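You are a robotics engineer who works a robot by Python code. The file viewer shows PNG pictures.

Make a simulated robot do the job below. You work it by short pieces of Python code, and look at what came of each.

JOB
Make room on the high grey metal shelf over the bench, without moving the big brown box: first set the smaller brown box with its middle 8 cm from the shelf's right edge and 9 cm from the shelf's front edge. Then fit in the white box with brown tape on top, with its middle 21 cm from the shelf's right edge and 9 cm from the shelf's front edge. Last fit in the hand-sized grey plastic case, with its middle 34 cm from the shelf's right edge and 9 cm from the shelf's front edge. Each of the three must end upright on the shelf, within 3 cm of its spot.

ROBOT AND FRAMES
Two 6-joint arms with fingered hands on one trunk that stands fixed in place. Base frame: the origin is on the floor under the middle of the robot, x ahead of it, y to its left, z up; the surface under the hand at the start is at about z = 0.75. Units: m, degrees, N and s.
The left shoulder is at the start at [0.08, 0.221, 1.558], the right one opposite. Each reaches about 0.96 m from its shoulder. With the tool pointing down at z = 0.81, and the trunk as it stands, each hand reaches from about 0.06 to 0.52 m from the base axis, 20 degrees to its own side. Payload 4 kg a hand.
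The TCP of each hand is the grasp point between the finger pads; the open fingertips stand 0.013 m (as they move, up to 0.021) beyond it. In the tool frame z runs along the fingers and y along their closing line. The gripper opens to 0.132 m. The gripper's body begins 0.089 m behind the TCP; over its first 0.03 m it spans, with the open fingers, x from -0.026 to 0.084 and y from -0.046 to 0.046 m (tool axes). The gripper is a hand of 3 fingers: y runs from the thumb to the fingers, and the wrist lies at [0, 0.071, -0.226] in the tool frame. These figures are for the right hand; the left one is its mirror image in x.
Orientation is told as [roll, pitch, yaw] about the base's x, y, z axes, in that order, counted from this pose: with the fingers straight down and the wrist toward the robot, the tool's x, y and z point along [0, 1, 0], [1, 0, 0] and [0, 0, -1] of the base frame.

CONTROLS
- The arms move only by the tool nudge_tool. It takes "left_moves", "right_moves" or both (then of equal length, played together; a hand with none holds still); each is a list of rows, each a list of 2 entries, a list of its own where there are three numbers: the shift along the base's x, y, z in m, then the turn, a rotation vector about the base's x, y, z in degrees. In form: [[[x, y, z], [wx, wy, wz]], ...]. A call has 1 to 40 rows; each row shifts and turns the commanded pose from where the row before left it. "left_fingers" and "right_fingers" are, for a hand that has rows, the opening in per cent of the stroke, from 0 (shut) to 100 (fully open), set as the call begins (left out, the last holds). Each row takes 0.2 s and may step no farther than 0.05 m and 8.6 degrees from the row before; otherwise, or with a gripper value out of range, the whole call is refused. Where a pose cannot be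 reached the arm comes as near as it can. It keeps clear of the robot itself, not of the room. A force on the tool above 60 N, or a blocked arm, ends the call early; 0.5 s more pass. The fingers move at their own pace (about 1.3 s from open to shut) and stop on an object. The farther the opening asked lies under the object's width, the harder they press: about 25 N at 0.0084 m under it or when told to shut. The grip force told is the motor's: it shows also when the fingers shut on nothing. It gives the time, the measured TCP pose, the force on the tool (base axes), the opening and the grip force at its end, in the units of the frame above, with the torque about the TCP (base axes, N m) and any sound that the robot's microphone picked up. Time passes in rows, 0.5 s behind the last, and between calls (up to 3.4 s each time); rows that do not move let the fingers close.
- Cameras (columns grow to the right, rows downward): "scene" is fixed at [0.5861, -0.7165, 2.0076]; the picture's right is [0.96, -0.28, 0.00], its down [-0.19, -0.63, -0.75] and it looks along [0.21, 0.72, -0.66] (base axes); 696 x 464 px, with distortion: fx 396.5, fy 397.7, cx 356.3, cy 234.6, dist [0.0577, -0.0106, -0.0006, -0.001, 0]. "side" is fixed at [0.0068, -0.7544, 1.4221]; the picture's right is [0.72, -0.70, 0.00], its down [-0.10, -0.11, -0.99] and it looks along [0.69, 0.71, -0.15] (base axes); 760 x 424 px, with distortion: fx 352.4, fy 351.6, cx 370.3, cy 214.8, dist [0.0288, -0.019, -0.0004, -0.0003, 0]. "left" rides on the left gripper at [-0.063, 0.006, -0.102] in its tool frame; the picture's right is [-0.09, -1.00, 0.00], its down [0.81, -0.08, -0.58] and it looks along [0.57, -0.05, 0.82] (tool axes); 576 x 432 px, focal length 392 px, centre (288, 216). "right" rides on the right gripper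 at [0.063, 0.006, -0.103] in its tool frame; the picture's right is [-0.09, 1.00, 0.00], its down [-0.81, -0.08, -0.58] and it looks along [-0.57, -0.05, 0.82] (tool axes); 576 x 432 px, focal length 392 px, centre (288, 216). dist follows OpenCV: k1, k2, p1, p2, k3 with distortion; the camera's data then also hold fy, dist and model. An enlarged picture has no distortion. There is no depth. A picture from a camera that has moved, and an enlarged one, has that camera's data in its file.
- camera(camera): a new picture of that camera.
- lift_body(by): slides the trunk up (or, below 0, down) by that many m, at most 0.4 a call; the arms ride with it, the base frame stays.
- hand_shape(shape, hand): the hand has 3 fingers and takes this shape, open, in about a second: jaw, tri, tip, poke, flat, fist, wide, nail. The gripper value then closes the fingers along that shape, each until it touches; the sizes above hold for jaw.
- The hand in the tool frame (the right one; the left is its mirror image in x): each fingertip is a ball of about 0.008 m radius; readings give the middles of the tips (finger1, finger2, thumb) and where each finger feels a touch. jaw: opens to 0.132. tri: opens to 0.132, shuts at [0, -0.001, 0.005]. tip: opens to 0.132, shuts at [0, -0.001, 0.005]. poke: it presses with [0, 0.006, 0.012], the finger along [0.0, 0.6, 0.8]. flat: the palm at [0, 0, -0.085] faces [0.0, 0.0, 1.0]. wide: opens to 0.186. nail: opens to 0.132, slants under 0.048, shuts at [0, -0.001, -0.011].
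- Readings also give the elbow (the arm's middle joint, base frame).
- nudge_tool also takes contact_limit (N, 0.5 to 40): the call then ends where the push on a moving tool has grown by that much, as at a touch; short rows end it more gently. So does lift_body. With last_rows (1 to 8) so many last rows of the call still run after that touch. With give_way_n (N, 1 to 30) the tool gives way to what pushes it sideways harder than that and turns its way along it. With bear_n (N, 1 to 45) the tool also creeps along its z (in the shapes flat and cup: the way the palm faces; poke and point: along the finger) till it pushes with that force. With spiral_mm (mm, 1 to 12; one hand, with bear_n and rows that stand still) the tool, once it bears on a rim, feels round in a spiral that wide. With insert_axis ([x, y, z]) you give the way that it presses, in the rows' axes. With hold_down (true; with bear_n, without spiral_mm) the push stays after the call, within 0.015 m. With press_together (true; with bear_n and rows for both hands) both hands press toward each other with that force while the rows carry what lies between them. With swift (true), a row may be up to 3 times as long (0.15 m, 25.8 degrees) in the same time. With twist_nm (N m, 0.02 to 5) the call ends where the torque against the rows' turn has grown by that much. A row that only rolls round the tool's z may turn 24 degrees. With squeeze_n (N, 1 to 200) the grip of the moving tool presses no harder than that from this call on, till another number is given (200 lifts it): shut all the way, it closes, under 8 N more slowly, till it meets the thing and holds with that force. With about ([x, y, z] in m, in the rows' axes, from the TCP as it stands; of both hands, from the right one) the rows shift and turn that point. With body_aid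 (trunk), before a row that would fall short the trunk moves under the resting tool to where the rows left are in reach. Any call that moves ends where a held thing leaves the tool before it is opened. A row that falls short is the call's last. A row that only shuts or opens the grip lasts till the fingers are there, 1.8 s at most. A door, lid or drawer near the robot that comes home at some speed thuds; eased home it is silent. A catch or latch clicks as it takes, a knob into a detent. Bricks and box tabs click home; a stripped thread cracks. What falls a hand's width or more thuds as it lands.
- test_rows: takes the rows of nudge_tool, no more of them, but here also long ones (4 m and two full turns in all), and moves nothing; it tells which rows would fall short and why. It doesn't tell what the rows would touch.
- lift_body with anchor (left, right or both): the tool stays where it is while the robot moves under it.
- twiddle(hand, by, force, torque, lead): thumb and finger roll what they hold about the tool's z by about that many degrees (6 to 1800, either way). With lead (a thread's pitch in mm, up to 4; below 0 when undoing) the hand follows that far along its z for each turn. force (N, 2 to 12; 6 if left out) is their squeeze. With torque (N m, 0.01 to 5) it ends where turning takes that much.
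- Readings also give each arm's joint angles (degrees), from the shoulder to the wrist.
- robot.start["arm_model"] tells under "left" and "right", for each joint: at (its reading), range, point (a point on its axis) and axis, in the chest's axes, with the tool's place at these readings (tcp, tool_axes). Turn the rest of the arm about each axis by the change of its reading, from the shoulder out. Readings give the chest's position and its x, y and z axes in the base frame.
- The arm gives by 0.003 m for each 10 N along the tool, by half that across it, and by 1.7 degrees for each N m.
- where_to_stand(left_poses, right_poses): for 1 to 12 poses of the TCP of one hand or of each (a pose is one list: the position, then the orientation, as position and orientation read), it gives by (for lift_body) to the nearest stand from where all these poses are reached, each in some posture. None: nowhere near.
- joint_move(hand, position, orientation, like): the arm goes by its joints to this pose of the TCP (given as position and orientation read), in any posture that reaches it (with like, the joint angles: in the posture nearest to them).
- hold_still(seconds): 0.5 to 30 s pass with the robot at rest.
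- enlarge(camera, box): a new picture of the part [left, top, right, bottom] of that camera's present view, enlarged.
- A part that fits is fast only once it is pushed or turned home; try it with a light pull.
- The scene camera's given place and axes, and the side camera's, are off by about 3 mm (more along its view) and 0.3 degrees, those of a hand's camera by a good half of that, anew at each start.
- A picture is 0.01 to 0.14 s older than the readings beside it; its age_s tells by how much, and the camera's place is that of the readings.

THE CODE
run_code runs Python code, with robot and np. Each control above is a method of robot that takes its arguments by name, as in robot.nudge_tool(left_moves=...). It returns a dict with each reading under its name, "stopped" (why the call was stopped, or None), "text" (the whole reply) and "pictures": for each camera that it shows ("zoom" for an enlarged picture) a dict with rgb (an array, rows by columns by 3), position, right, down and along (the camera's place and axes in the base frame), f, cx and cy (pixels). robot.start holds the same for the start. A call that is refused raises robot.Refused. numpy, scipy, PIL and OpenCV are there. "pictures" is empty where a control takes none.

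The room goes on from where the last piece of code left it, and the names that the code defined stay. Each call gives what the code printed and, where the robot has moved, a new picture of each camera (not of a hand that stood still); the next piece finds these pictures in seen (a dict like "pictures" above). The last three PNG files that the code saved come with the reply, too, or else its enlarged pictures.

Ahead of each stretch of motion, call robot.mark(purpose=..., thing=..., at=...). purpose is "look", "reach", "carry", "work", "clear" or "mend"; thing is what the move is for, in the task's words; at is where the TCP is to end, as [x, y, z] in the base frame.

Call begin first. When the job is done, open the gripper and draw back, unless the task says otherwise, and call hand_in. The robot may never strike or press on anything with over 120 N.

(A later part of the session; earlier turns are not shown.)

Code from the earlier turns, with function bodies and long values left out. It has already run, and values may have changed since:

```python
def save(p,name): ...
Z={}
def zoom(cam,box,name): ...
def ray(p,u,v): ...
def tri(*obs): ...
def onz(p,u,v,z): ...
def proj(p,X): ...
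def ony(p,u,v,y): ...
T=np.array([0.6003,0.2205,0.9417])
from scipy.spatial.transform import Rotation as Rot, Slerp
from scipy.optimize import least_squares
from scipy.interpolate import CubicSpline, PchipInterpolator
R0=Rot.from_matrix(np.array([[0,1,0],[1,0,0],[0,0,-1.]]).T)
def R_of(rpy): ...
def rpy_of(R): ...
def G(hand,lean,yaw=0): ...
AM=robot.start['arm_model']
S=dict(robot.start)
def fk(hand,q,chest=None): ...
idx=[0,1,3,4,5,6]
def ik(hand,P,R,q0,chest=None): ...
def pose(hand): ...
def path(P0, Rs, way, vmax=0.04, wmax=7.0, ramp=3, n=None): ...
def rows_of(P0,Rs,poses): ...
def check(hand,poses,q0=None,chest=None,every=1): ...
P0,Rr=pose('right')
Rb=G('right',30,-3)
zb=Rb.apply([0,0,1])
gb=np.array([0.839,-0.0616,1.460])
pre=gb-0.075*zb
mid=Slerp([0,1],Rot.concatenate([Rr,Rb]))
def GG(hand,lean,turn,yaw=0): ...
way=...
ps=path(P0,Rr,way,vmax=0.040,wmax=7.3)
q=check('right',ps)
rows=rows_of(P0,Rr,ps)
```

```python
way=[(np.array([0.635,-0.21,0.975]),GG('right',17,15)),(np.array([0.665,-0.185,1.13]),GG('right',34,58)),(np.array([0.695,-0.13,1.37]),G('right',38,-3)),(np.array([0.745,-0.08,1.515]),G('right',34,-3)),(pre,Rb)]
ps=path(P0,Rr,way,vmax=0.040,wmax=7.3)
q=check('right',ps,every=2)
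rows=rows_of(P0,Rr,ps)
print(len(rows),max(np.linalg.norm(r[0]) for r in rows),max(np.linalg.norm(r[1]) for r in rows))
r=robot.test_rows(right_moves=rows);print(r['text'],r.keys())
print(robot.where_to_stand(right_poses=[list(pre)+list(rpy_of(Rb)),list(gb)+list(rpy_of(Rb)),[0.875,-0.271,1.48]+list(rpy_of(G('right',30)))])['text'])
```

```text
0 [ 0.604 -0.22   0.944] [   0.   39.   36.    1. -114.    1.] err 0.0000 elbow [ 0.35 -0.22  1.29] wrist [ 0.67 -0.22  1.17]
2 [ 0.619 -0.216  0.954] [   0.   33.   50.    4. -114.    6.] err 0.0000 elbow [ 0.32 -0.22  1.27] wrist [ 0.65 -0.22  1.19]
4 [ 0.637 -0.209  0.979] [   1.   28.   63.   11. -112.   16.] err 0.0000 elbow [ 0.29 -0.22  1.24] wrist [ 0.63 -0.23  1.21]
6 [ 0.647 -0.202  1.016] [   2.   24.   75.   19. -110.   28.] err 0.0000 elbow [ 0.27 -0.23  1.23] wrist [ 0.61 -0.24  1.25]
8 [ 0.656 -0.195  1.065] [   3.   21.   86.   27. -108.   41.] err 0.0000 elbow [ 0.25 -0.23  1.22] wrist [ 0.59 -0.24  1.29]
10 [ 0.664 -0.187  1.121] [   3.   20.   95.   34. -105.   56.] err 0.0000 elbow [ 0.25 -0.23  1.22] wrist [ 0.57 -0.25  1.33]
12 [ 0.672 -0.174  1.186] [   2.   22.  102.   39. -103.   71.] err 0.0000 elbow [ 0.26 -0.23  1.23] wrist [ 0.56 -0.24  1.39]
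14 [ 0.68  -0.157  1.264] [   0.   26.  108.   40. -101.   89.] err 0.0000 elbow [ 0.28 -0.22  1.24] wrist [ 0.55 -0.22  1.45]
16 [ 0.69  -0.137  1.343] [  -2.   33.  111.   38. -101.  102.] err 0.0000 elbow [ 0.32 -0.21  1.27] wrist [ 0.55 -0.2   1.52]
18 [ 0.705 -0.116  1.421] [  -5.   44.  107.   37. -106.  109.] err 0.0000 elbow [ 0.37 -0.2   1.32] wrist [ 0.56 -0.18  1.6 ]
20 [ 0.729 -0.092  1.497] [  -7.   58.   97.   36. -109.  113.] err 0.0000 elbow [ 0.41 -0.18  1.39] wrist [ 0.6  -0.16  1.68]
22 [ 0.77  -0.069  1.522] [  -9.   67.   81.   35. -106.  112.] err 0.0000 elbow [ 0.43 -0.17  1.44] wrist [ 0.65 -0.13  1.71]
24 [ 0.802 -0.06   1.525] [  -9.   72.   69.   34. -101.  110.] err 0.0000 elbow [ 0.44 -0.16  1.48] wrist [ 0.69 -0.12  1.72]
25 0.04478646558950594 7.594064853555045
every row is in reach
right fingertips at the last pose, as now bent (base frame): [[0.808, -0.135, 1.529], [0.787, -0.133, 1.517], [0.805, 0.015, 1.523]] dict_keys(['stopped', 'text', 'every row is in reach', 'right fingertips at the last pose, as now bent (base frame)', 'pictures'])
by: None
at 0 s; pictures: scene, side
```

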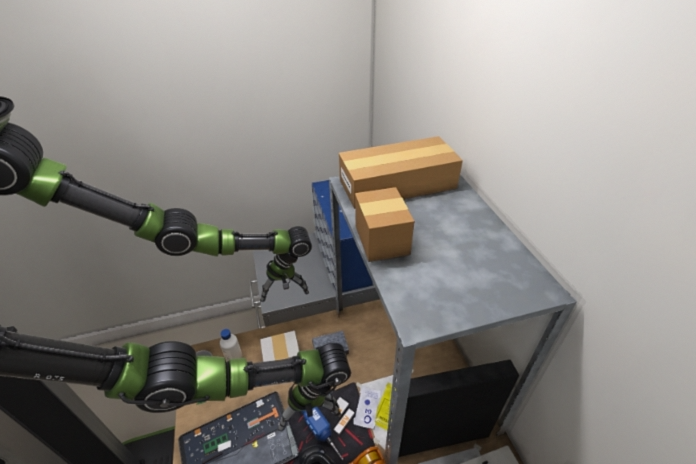

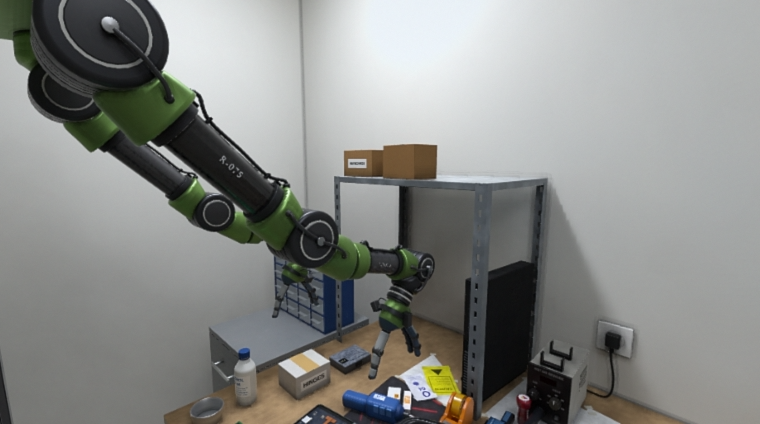

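```python
tips=np.array([[0.028,0.11,-0.005],[-0.028,0.11,-0.005],[0.028,-0.112,-0.005],[0.084,0.02,-0.10],[0.084,-0.02,-0.10]])
for P,R in ps: 
    W=P+R.apply(tips); print(W[:,0].max().round(3),W[:,2].min().round(3),end=' | ')
print()
seq=ps+[(gb,Rb),(gb+[0,0,0.025],Rb),(np.array([0.875,-0.271,1.485]),G('right',30)),(np.array([0.875,-0.271,1.46]),G('right',30)),(np.array([0.84,-0.271,1.53]),G('right',30)),(np.array([0.70,-0.18,1.50]),G('right',34)),(np.array([0.66,-0.05,1.2]),G('right',34)),(np.array([0.552,0.093,0.80]),G('right',30))]
r=robot.test_rows(right_moves=rows_of(P0,Rr,seq));print(r['text'])
```

```text
0.714 0.946 | 0.721 0.944 | 0.729 0.942 | 0.738 0.945 | 0.743 0.953 | 0.746 0.966 | 0.745 0.986 | 0.743 1.01 | 0.739 1.038 | 0.735 1.07 | 0.731 1.104 | 0.728 1.14 | 0.722 1.182 | 0.716 1.228 | 0.709 1.261 | 0.705 1.295 | 0.714 1.331 | 0.722 1.367 | 0.73 1.408 | 0.741 1.45 | 0.755 1.485 | 0.773 1.504 | 0.797 1.511 | 0.818 1.515 | 0.829 1.515 | 
right hand would fall short: row 31 (row 31: joint 5 at its end (1 is at the shoulder); short by 0.03 m and 1.0 degrees; another posture of the arm reaches the last pose; with body_aid the robot looks for a place from which the rows are in reach)
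right fingertips at the last pose, as now bent (base frame): [[0.562, 0.019, 0.804], [0.542, 0.019, 0.792], [0.552, 0.168, 0.798]]
at 0 s; pictures: scene, side
```

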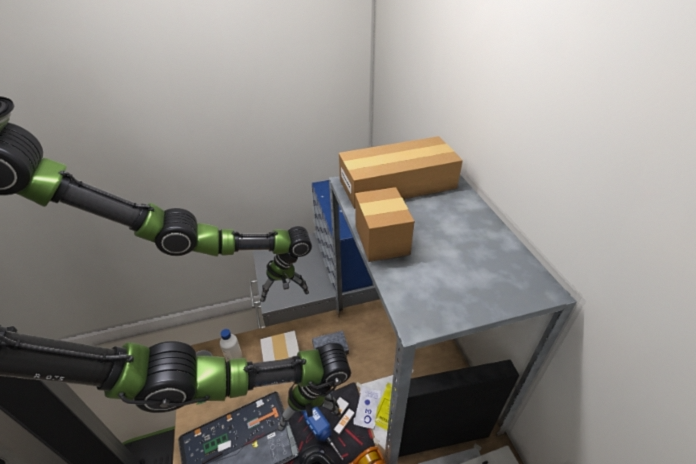

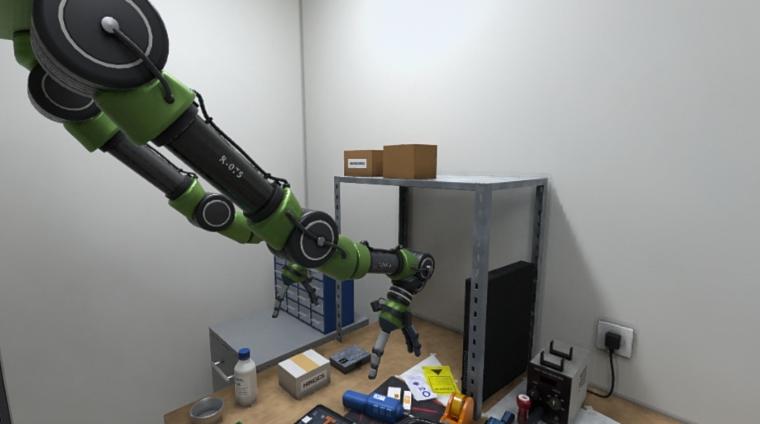

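```python
def upd(r,show=True):
    for k,v in r.items():
        if k not in('pictures','text'): S[k]=v
    if show: print(r['text'])
    return r
robot.mark(purpose='reach',thing='smaller brown box',at=gb.tolist())
upd(robot.hand_shape(shape='wide',hand='right'))
upd(robot.nudge_tool(right_moves=rows,right_fingers=88))
```

```text
time_s: 0.9
left_position: [0.6001, 0.2205, 0.942]
left_orientation: [0.1, 0.1, 0.0]
left_force: [0.2, 0.8, 0.3]
left_wrist_torque: [-0.01, 0.01, -0.01]
left_grip_width: 0.1319
left_gripper_force: 0.0
left_shape: jaw
left_fingertips: [[-0.0123, 0.0745, 0.0046], [0.0125, 0.0734, 0.0055], [-0.0006, -0.0751, 0.0036]]
left_joint angles: [0.0, 38.7, 0.0, 37.4, 0.0, -116.0, 0.0]
left_elbow: [0.3435, 0.2234, 1.2892]
right_position: [0.6003, -0.2204, 0.9426]
right_orientation: [0.0, 0.2, 0.0]
right_force: [-0.4, 0.0, -0.3]
right_wrist_torque: [-0.02, -0.01, 0.0]
right_grip_width: 0.1861
right_gripper_force: 0.0
right_shape: wide
right_fingertips: [[0.0119, 0.1026, -0.0118], [-0.0126, 0.102, -0.0123], [0.0003, -0.1031, -0.0134]]
right_joint angles: [0.0, 38.7, 0.0, 37.4, 0.0, -116.1, 0.0]
right_elbow: [0.3464, -0.2229, 1.2902]
trunk travel left (down, up): [-0.811, 0.029]
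chest position: [0.0056, 0.0004, 1.5581]
chest axes: [[1.0, 0.0, -0.0036], [0.0, 1.0, 0.0], [0.0036, 0.0, 1.0]]
time_s: 7.2
left_position: [0.6001, 0.221, 0.9419]
left_orientation: [0.1, 0.1, 0.0]
left_force: [0.3, 0.1, -0.4]
left_wrist_torque: [-0.01, -0.01, 0.0]
left_grip_width: 0.1319
left_gripper_force: 0.1
left_shape: jaw
left_fingertips: [[-0.0123, 0.0745, 0.0046], [0.0125, 0.0734, 0.0055], [-0.0006, -0.0751, 0.0036]]
left_joint angles: [0.0, 38.6, 0.0, 37.6, 0.0, -116.1, 0.0]
left_elbow: [0.3466, 0.2203, 1.2859]
right_position: [0.7984, -0.0603, 1.5279]
right_orientation: [30.1, -0.2, -93.2]
right_force: [-0.8, 0.3, 0.1]
right_wrist_torque: [-0.01, -0.03, 0.02]
right_grip_width: 0.1618
right_gripper_force: 0.1
right_shape: wide
right_fingertips: [[0.012, 0.0896, -0.0041], [-0.0116, 0.0898, -0.005], [-0.0002, -0.0911, -0.0054]]
right_joint angles: [-9.3, 71.2, 0.0, 72.1, 33.8, -103.0, 111.2]
right_elbow: [0.4397, -0.1614, 1.4736]
right joints allow a turn about the tool's z of: [70.0, -20.0]
trunk travel left (down, up): [-0.811, 0.029]
chest position: [0.0071, 0.0005, 1.5576]
chest axes: [[1.0, 0.0, -0.0039], [0.0, 1.0, -0.0004], [0.0039, 0.0004, 1.0]]
at 7 s; pictures: scene, right, side
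```

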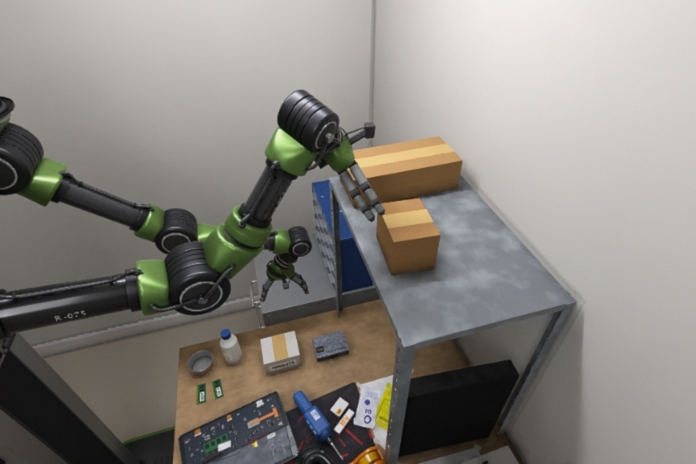

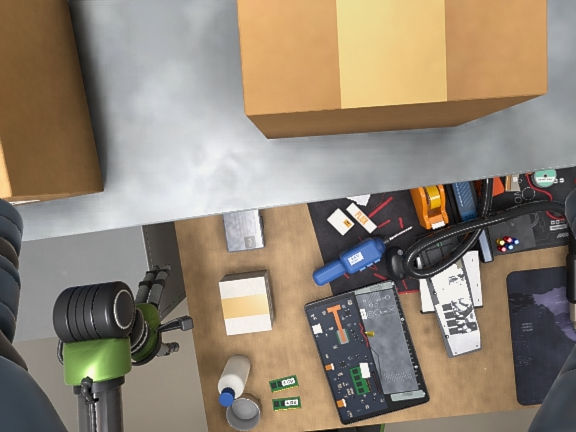

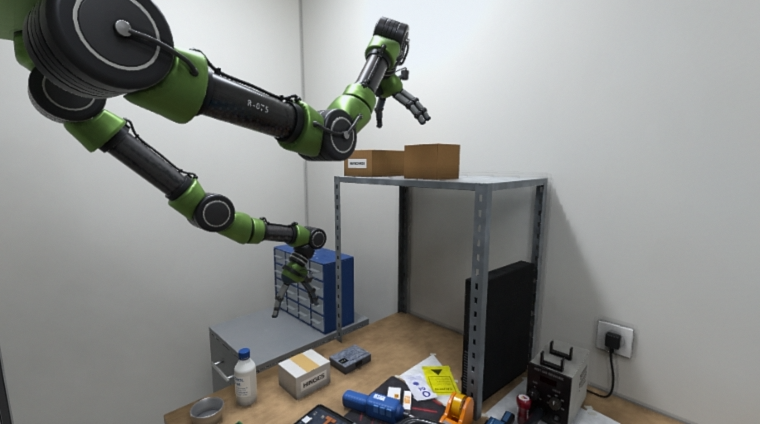

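```python
Z['r1']=seen['right']
zoom('scene',[330,150,480,290],'s4')
zoom('side',[335,125,485,205],'d4')
zoom('right',[200,0,576,250],'r2')
```

```text
s4 {'position': array([ 0.5861, -0.7165,  2.0076]), 'right': array([ 0.9595, -0.2818,  0.    ]), 'down': array([-0.1865, -0.6349, -0.7497]), 'along': array([ 0.2113,  0.7193, -0.6618]), 'f': 1308.9, 'cx': 188.1, 'cy': 277.5, 'age_s': 0.076, 'rgb': (460, 696, 3)}
d4 {'position': array([ 0.0068, -0.7544,  1.4221]), 'right': array([ 0.7178, -0.6963,  0.    ]), 'down': array([-0.1036, -0.1068, -0.9889]), 'along': array([ 0.6885,  0.7098, -0.1488]), 'f': 1789.4, 'cx': 178.9, 'cy': 463.5, 'age_s': 0.12, 'rgb': (422, 760, 3)}
r2 {'position': array([ 0.8009, -0.065 ,  1.6477]), 'right': array([-0.1364, -0.9898, -0.0425]), 'down': array([-0.9872,  0.1323,  0.0889]), 'along': array([-0.0823,  0.0541, -0.9951]), 'f': 600.6, 'cx': 134.8, 'cy': 330.9, 'age_s': 0.016, 'rgb': (432, 576, 3)}
at 7 s; pictures: s4.png, d4.png, r2.png
```

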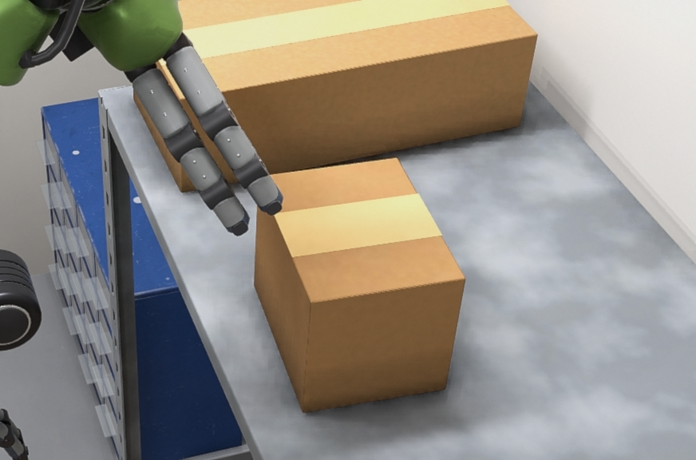

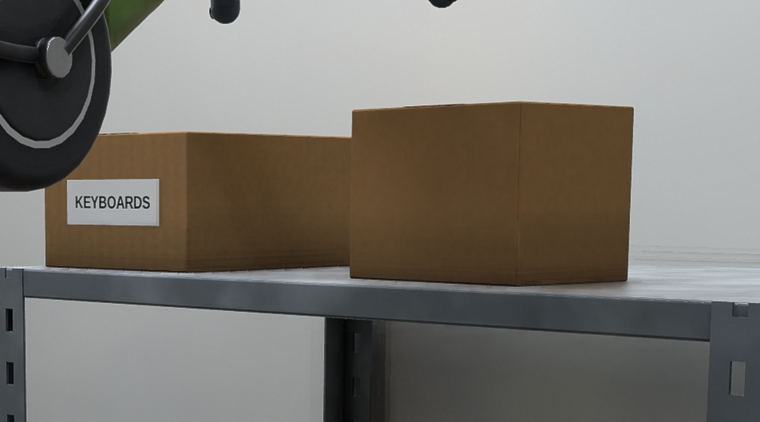

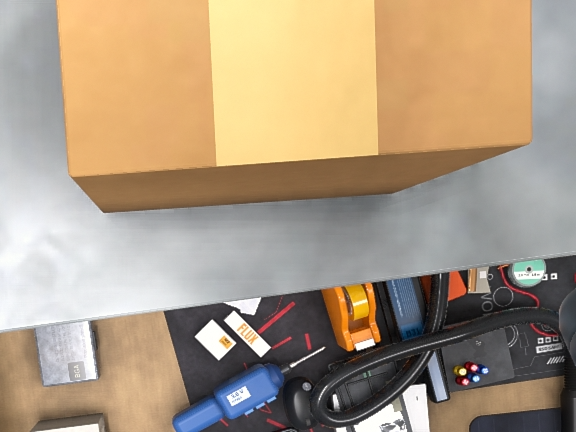

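```python
print('top FR',tri(('s4',310,303),('d4',521,101)),tri(('s4',310,303),('d4',521,101),('r2',531,143)))
print('top BR',tri(('s4',465,279),('d4',634,107)))
print('top FL',tri(('d4',352,110),('r2',69,177)))
print('bot FR',tri(('s4',305,412),('d4',518,286)),tri(('s4',305,412),('d4',518,286),('r2',394,193)))
print('bot FL',tri(('s4',255,285),('d4',350,278),('r2',104,213)))
print('top by s4',[onz('s4',u,v,1.472) for u,v in [(310,303),(465,279),(398,158)]])
print('top by r2',[onz('r2',u,v,1.472) for u,v in [(69,177),(531,143)]],'bot',[onz('r2',u,v,1.372) for u,v in [(104,213),(394,193)]])
print('edge by hand cam',[onz('r1',u,v,1.372) for u,v in [(25,240),(300,201),(570,166)]])
print('big bot FR',onz('r1',104,191,1.372),'big BR top',onz('s4',538,35,1.462))
print('finger tips', tri(('s4',270,200),('d4',442,-5)))
P,R=pose('right')
for t in S['right_fingertips']: print(P+R.apply(t),proj('s4',P+R.apply(t)),proj('d4',P+R.apply(t)))
zoom('scene',[250,320,360,385],'w3')
zoom('right',[190,195,310,345],'r3')
```

```text
top FR (array([ 0.8215, -0.1781,  1.472 ]), [0.0006, 0.0006]) (array([ 0.8237, -0.1751,  1.4703]), [0.0015, 0.0023, 0.0018])
top BR (array([ 0.921 , -0.1853,  1.4721]), [0.0011, 0.0011])
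top FL (array([ 0.835 , -0.0448,  1.4717]), [0.0028, 0.0028])
bot FR (array([ 0.8251, -0.1768,  1.3727]), [0.0007, 0.0007]) (array([ 0.8252, -0.1749,  1.3715]), [0.0002, 0.0023, 0.0024])
bot FL (array([ 0.8345, -0.0458,  1.3715]), [0.0009, 0.0026, 0.0026])
top by s4 [array([ 0.8213, -0.1775,  1.472 ]), array([ 0.9208, -0.1839,  1.472 ]), array([ 0.9311, -0.0557,  1.472 ])]
top by r2 [array([ 0.8331, -0.0427,  1.472 ]), array([ 0.8237, -0.172 ,  1.472 ])] bot [array([ 0.8332, -0.0435,  1.372 ]), array([ 0.8237, -0.1726,  1.372 ])]
edge by hand cam [array([0.7862, 0.1433, 1.372 ]), array([ 0.7875, -0.0598,  1.372 ]), array([ 0.7864, -0.2444,  1.372 ])]
big bot FR [0.8135 0.0784 1.372 ] big BR top [1.1103 0.0782 1.462 ]
finger tips (array([ 0.8048, -0.1393,  1.5278]), [0.0022, 0.0022])
[ 0.80171293 -0.15019116  1.53777795] [269.14404252 196.0430976 ] [458.57140874 -24.04052296]
[ 0.78086322 -0.14926445  1.5267217 ] [234.19963354 216.1890957 ] [432.62986547  -5.6894474 ]
[0.8006095  0.03083416 1.53215349] [181.13370707  47.0165233 ] [216.80642876  11.12612784]
w3 {'position': array([ 0.5861, -0.7165,  2.0076]), 'right': array([ 0.9595, -0.2818,  0.    ]), 'down': array([-0.1865, -0.6349, -0.7497]), 'along': array([ 0.2113,  0.7193, -0.6618]), 'f': 2525.2, 'cx': 672.0, 'cy': -513.6, 'age_s': 0.076, 'rgb': (460, 696, 3)}
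r3 {'position': array([ 0.8009, -0.065 ,  1.6477]), 'right': array([-0.1364, -0.9898, -0.0425]), 'down': array([-0.9872,  0.1323,  0.0889]), 'along': array([-0.0823,  0.0541, -0.9951]), 'f': 1129.2, 'cx': 397.4, 'cy': 60.5, 'age_s': 0.016, 'rgb': (432, 576, 3)}
at 7 s; pictures: w3.png, r3.png
```

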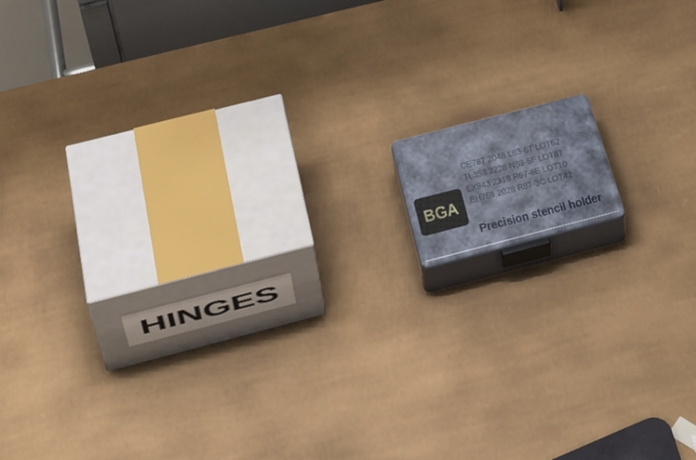

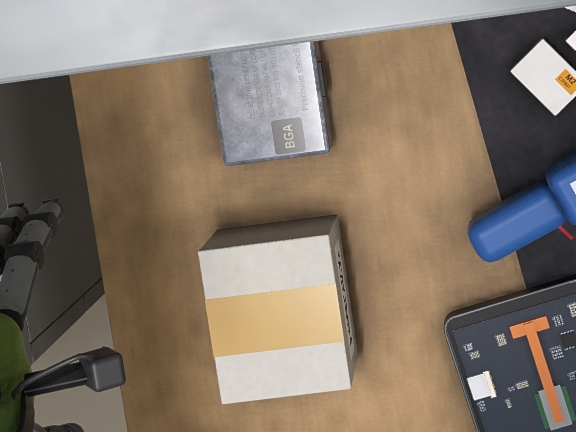

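```python
def move(hand,way,fingers=None,vmax=0.04,wmax=7.0,ramp=3,n=None,test=True,show=True,extra=0,**kw):
    P,R=pose(hand)
    ps=path(P,R,[(np.array(p,float),r) for p,r in way],vmax,wmax,ramp,n)
    rows=rows_of(P,R,ps)+[[[0,0,0],[0,0,0]]]*extra
    a={hand+'_moves':rows}
    if test:
        t=robot.test_rows(**a)['text']
        if 'every row is in reach' not in t:
            print(t); check(hand,ps); raise RuntimeError('short')
    if fingers is not None: a[hand+'_fingers']=fingers
    r=robot.nudge_tool(**a,**kw); upd(r,False)
    if show: brief(hand,r)
    return r
def brief(hand,r):
    print('\n'.join(l for l in r['text'].split('\n') if not l.startswith('left' if hand=='right' else 'right') and not l.startswith('chest axes')))
    print('stopped:',r['stopped'])
Rb=G('right',30,-4.3); zb=Rb.apply([0,0,1])
gb=np.array([0.876,-0.111,1.461])
robot.mark(purpose='reach',thing='smaller brown box',at=gb.tolist())
move('right',[(gb-0.055*zb,Rb),(gb,Rb)],vmax=0.02,ramp=2)
zoom('side',[380,95,500,195],'d5')
zoom('scene',[340,150,470,290],'s5')
```

```text
time_s: 10.3
right_position: [0.8765, -0.11, 1.4591]
right_orientation: [29.9, 0.2, -94.1]
right_force: [-0.2, -1.3, -0.6]
right_wrist_torque: [-0.02, 0.02, 0.02]
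right_grip_width: 0.1618
right_gripper_force: 0.0
right_shape: wide
right_fingertips: [[0.012, 0.0896, -0.0041], [-0.0116, 0.0898, -0.005], [-0.0002, -0.0911, -0.0054]]
right_joint angles: [-4.0, 74.4, 0.0, 50.4, 35.8, -89.4, 98.2]
right_elbow: [0.4469, -0.1951, 1.4933]
right joints allow a turn about the tool's z of: [70.0, -30.0]
trunk travel left (down, up): [-0.811, 0.029]
chest position: [0.0074, 0.0002, 1.5576]
stopped: None
d5 {'position': array([ 0.0068, -0.7544,  1.4221]), 'right': array([ 0.7178, -0.6963,  0.    ]), 'down': array([-0.1036, -0.1068, -0.9889]), 'along': array([ 0.6885,  0.7098, -0.1488]), 'f': 1486.6, 'cx': 86.8, 'cy': 504.8, 'age_s': 0.117, 'rgb': (422, 760, 3)}
s5 {'position': array([ 0.5861, -0.7165,  2.0076]), 'right': array([ 0.9595, -0.2818,  0.    ]), 'down': array([-0.1865, -0.6349, -0.7497]), 'along': array([ 0.2113,  0.7193, -0.6618]), 'f': 1308.9, 'cx': 187.9, 'cy': 277.5, 'age_s': 0.072, 'rgb': (460, 696, 3)}
at 10 s; pictures: scene, right, side, d5.png, s5.png
```

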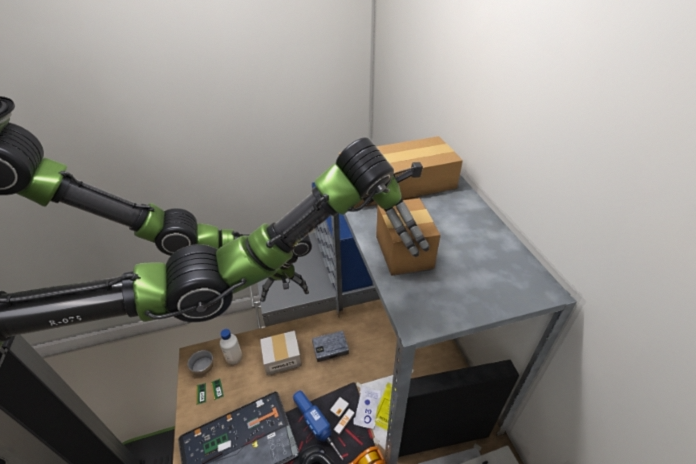

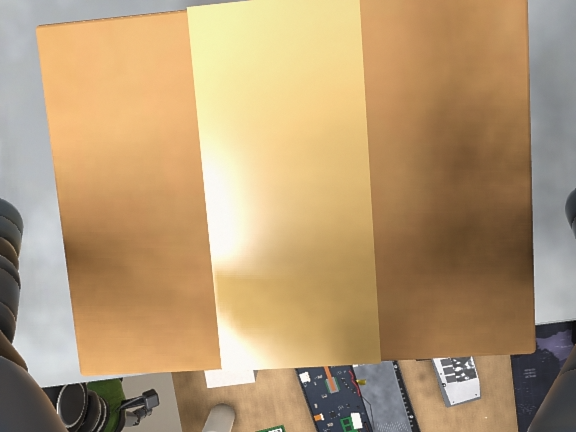

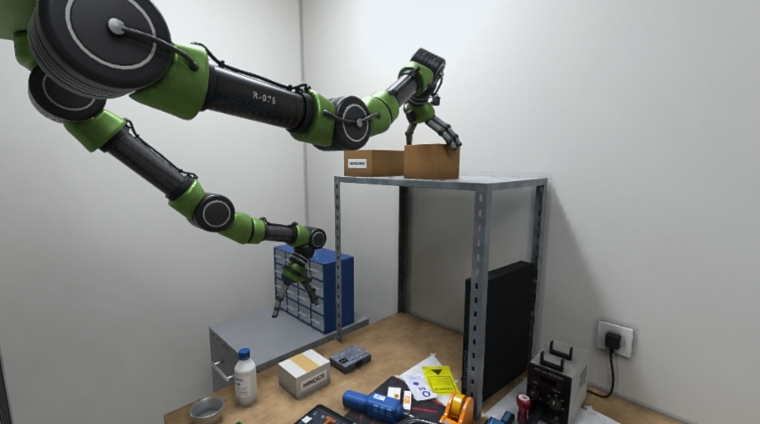

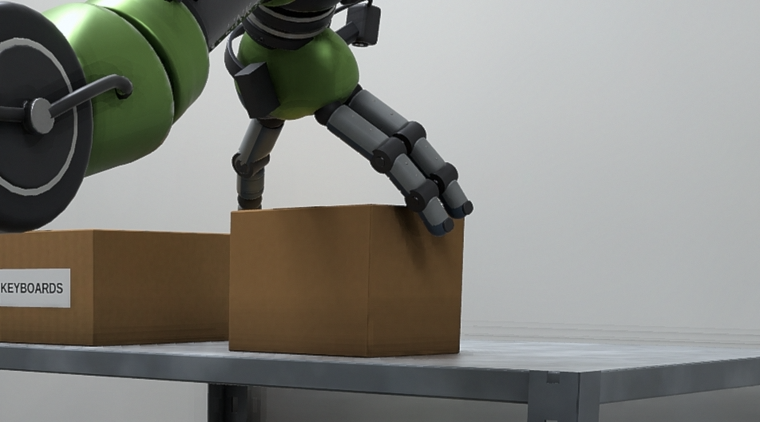

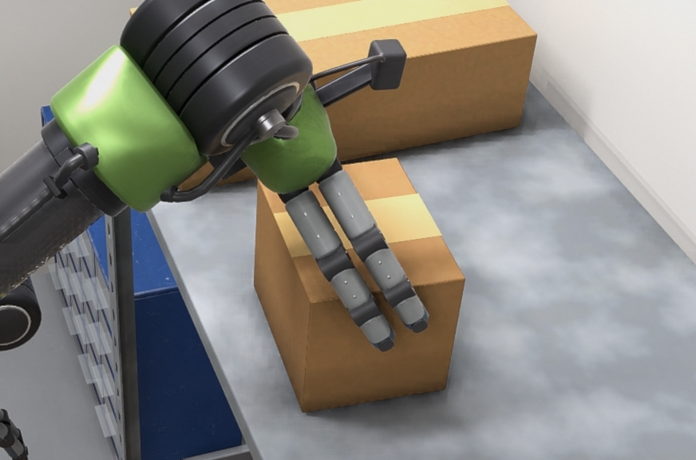

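```python
p=seen['right']
c=np.array([onz(p,u,v,1.472) for u,v in [(37,26),(81,374),(535,353)]]);print(c,(c[0]+c[2])/2)
r=robot.nudge_tool(right_moves=[[[0,0,0],[0,0,0]]],right_fingers=0,squeeze_n=22);upd(r,False);brief('right',r)
zoom('side',[380,95,500,195],'d5')
```

```text
[[ 0.9314 -0.0512  1.472 ]
 [ 0.8334 -0.0439  1.472 ]
 [ 0.8233 -0.1723  1.472 ]] [ 0.87735 -0.11175  1.472  ]
time_s: 12.0
right_position: [0.8762, -0.11, 1.4596]
right_orientation: [29.8, 0.3, -94.0]
right_force: [-0.3, 1.2, 1.2]
right_mean force: [-0.12, 0.0, 0.47]
right_wrist_torque: [0.1, 0.05, 0.03]
right_grip_width: 0.1365
right_gripper_force: 22.1
right_shape: wide
right_fingertips: [[0.0122, 0.072, 0.0053], [-0.0119, 0.077, 0.0027], [-0.0002, -0.0773, 0.0026]]
right_touch: [[0.0108, 0.0652, -0.0038], [-0.0128, 0.0657, -0.0192], [-0.0023, -0.0644, -0.0132]]
right_joint angles: [-4.0, 74.4, 0.0, 50.4, 35.9, -89.4, 98.3]
right_elbow: [0.4469, -0.1951, 1.4933]
right joints allow a turn about the tool's z of: [70.0, -30.0]
trunk travel left (down, up): [-0.811, 0.029]
chest position: [0.0065, -0.001, 1.5578]
stopped: None
d5 {'position': array([ 0.0068, -0.7544,  1.4221]), 'right': array([ 0.7178, -0.6963,  0.    ]), 'down': array([-0.1036, -0.1068, -0.9889]), 'along': array([ 0.6885,  0.7098, -0.1488]), 'f': 1486.6, 'cx': 86.8, 'cy': 504.8, 'age_s': 0.091, 'rgb': (422, 760, 3)}
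at 12 s; pictures: scene, right, side, d5.png
```

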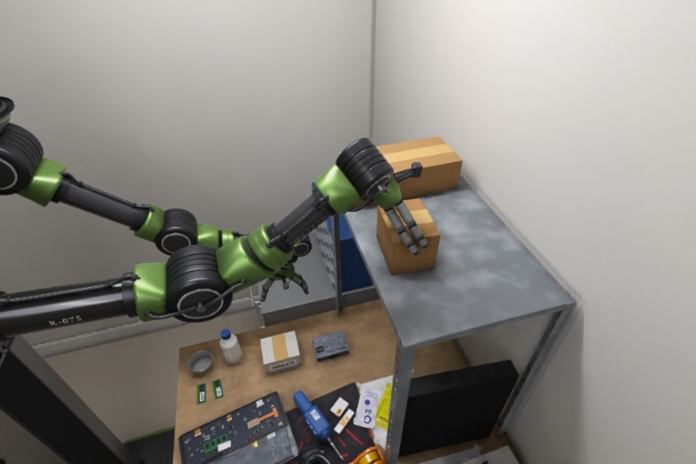

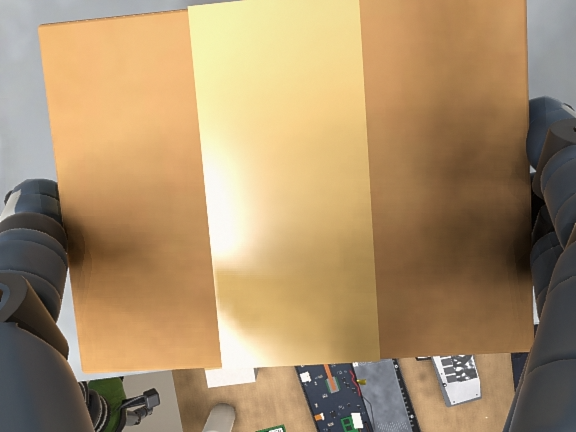

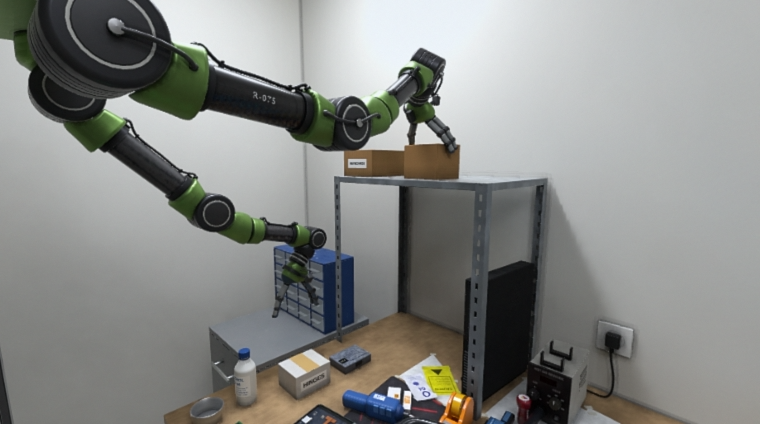

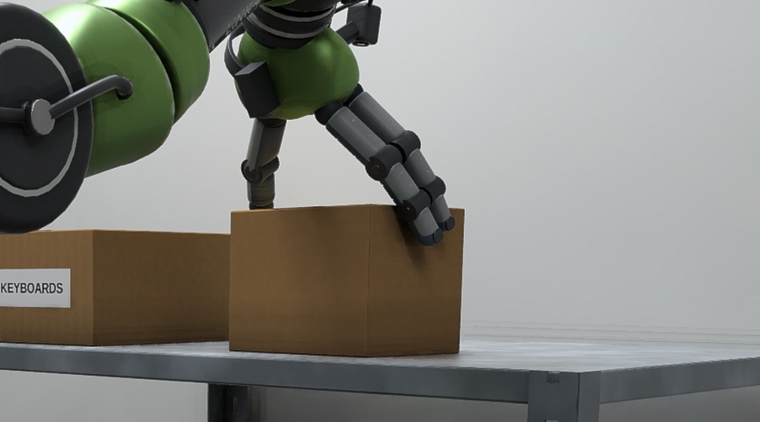

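```python
tb=np.array([0.876,-0.2645,1.460])
robot.mark(purpose='carry',thing='smaller brown box',at=tb.tolist())
P,R=pose('right')
move('right',[(P+[0,0,0.02],R)],vmax=0.008,ramp=1)
zoom('side',[380,95,500,195],'d5')
```

```text
time_s: 14.0
right_position: [0.8772, -0.1097, 1.4799]
right_orientation: [29.8, 0.2, -94.0]
right_force: [-0.2, -0.1, -3.9]
right_wrist_torque: [-0.01, -0.02, -0.01]
right_grip_width: 0.126
right_gripper_force: 21.9
right_shape: wide
right_fingertips: [[0.0113, 0.0692, 0.0049], [-0.0119, 0.0726, 0.006], [0.0007, -0.0728, 0.0041]]
right_touch: [[0.0118, 0.0645, -0.0001], [-0.0131, 0.0647, -0.018], [-0.0007, -0.0633, -0.0101]]
right_joint angles: [-4.0, 76.8, 0.0, 49.0, 35.8, -90.2, 98.9]
right_elbow: [0.4523, -0.1947, 1.5098]
right joints allow a turn about the tool's z of: [70.0, -20.0]
trunk travel left (down, up): [-0.811, 0.029]
chest position: [0.0082, 0.0005, 1.558]
stopped: None
d5 {'position': array([ 0.0068, -0.7544,  1.4221]), 'right': array([ 0.7178, -0.6963,  0.    ]), 'down': array([-0.1036, -0.1068, -0.9889]), 'along': array([ 0.6885,  0.7098, -0.1488]), 'f': 1486.6, 'cx': 86.8, 'cy': 504.8, 'age_s': 0.083, 'rgb': (422, 760, 3)}
at 14 s; pictures: scene, right, side, d5.png
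```

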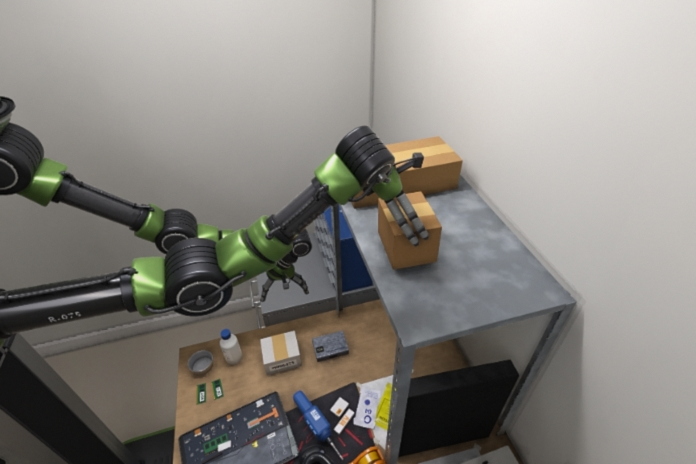

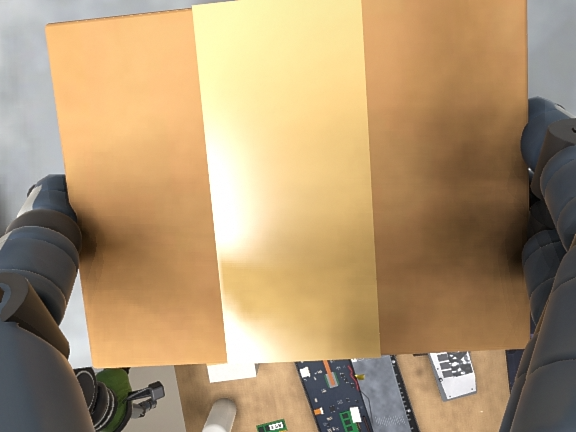

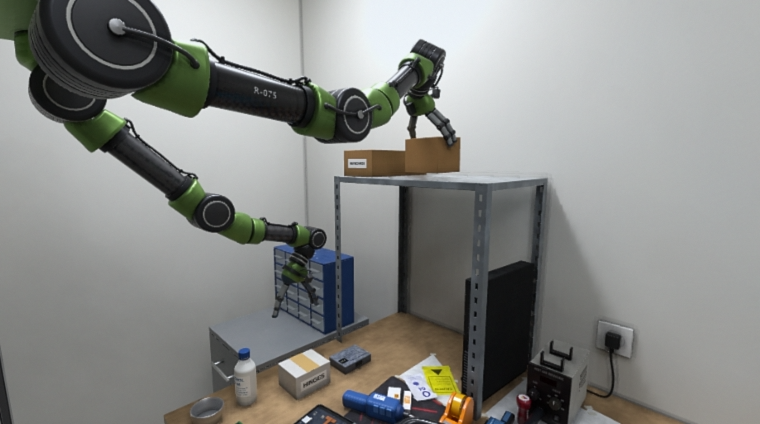

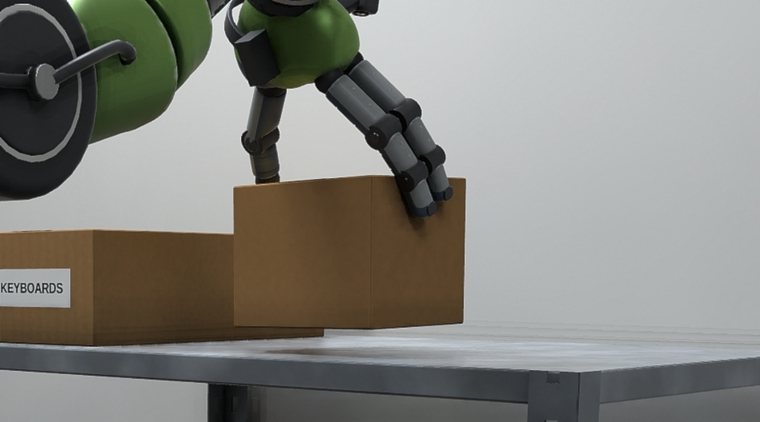

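```python
Rt=G('right',30,0.2)
move('right',[([0.876,-0.20,1.481],G('right',30,-1.5)),([0.876,-0.2645,1.471],Rt)],vmax=0.024,ramp=2)
r=robot.nudge_tool(right_moves=[[[0,0,-0.003],[0,0,0]]]*4,contact_limit=4);upd(r,False);brief('right',r)
zoom('side',[410,110,540,200],'d6')
zoom('scene',[370,200,520,360],'s6')
```

```text
time_s: 17.0
right_position: [0.8759, -0.2663, 1.4708]
right_orientation: [29.9, -0.2, -90.2]
right_force: [-0.3, -0.8, -3.7]
right_wrist_torque: [0.0, 0.05, -0.05]
right_grip_width: 0.126
right_gripper_force: 22.2
right_shape: wide
right_fingertips: [[0.0123, 0.0691, 0.006], [-0.0118, 0.0719, 0.0053], [-0.0002, -0.0737, 0.0034]]
right_touch: [[0.0127, 0.0643, 0.0019], [-0.013, 0.063, -0.0178], [-0.001, -0.0638, -0.0113]]
right_joint angles: [9.7, 78.5, 0.0, 43.6, 44.5, -96.9, 85.2]
right_elbow: [0.4493, -0.2845, 1.5211]
right joints allow a turn about the tool's z of: [80.0, -20.0]
trunk travel left (down, up): [-0.811, 0.029]
chest position: [0.0072, 0.0001, 1.5586]
stopped: None
time_s: 18.6
right_position: [0.8759, -0.2659, 1.4622]
right_orientation: [29.7, 0.1, -90.3]
right_force: [1.2, -0.8, -1.4]
right_wrist_torque: [0.13, 0.06, 0.0]
right_grip_width: 0.1259
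right_gripper_force: 21.6
right_shape: wide
right_fingertips: [[0.0123, 0.0691, 0.006], [-0.0118, 0.0711, 0.0048], [-0.0002, -0.0737, 0.0034]]
right_touch: [[0.0119, 0.0633, 0.0013], [-0.0136, 0.0635, -0.0183], [-0.0012, -0.0648, -0.0114]]
right_joint angles: [9.7, 77.4, 0.0, 44.3, 44.6, -96.6, 85.1]
right_elbow: [0.4497, -0.2855, 1.5146]
right joints allow a turn about the tool's z of: [80.0, -20.0]
trunk travel left (down, up): [-0.811, 0.029]
chest position: [0.0072, 0.0002, 1.5586]
stopped in row 4 (right hand): the force on the tool changed by as much as was asked; the commanded pose now lies on the row's line, as far along as the tool got
stopped: stopped in row 4 (right hand): the force on the tool changed by as much as was asked; the commanded pose now lies on the row's line, as far along as the tool got
d6 {'position': array([ 0.0068, -0.7544,  1.4221]), 'right': array([ 0.7178, -0.6963,  0.    ]), 'down': array([-0.1036, -0.1068, -0.9889]), 'along': array([ 0.6885,  0.7098, -0.1488]), 'f': 1651.3, 'cx': -108.4, 'cy': 490.5, 'age_s': 0.076, 'rgb': (422, 760, 3)}
s6 {'position': array([ 0.5861, -0.7165,  2.0076]), 'right': array([ 0.9595, -0.2818,  0.    ]), 'down': array([-0.1865, -0.6349, -0.7497]), 'along': array([ 0.2113,  0.7193, -0.6618]), 'f': 1147.5, 'cx': 93.3, 'cy': 99.6, 'age_s': 0.098, 'rgb': (460, 696, 3)}
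at 19 s; pictures: scene, right, side, d6.png, s6.png
```

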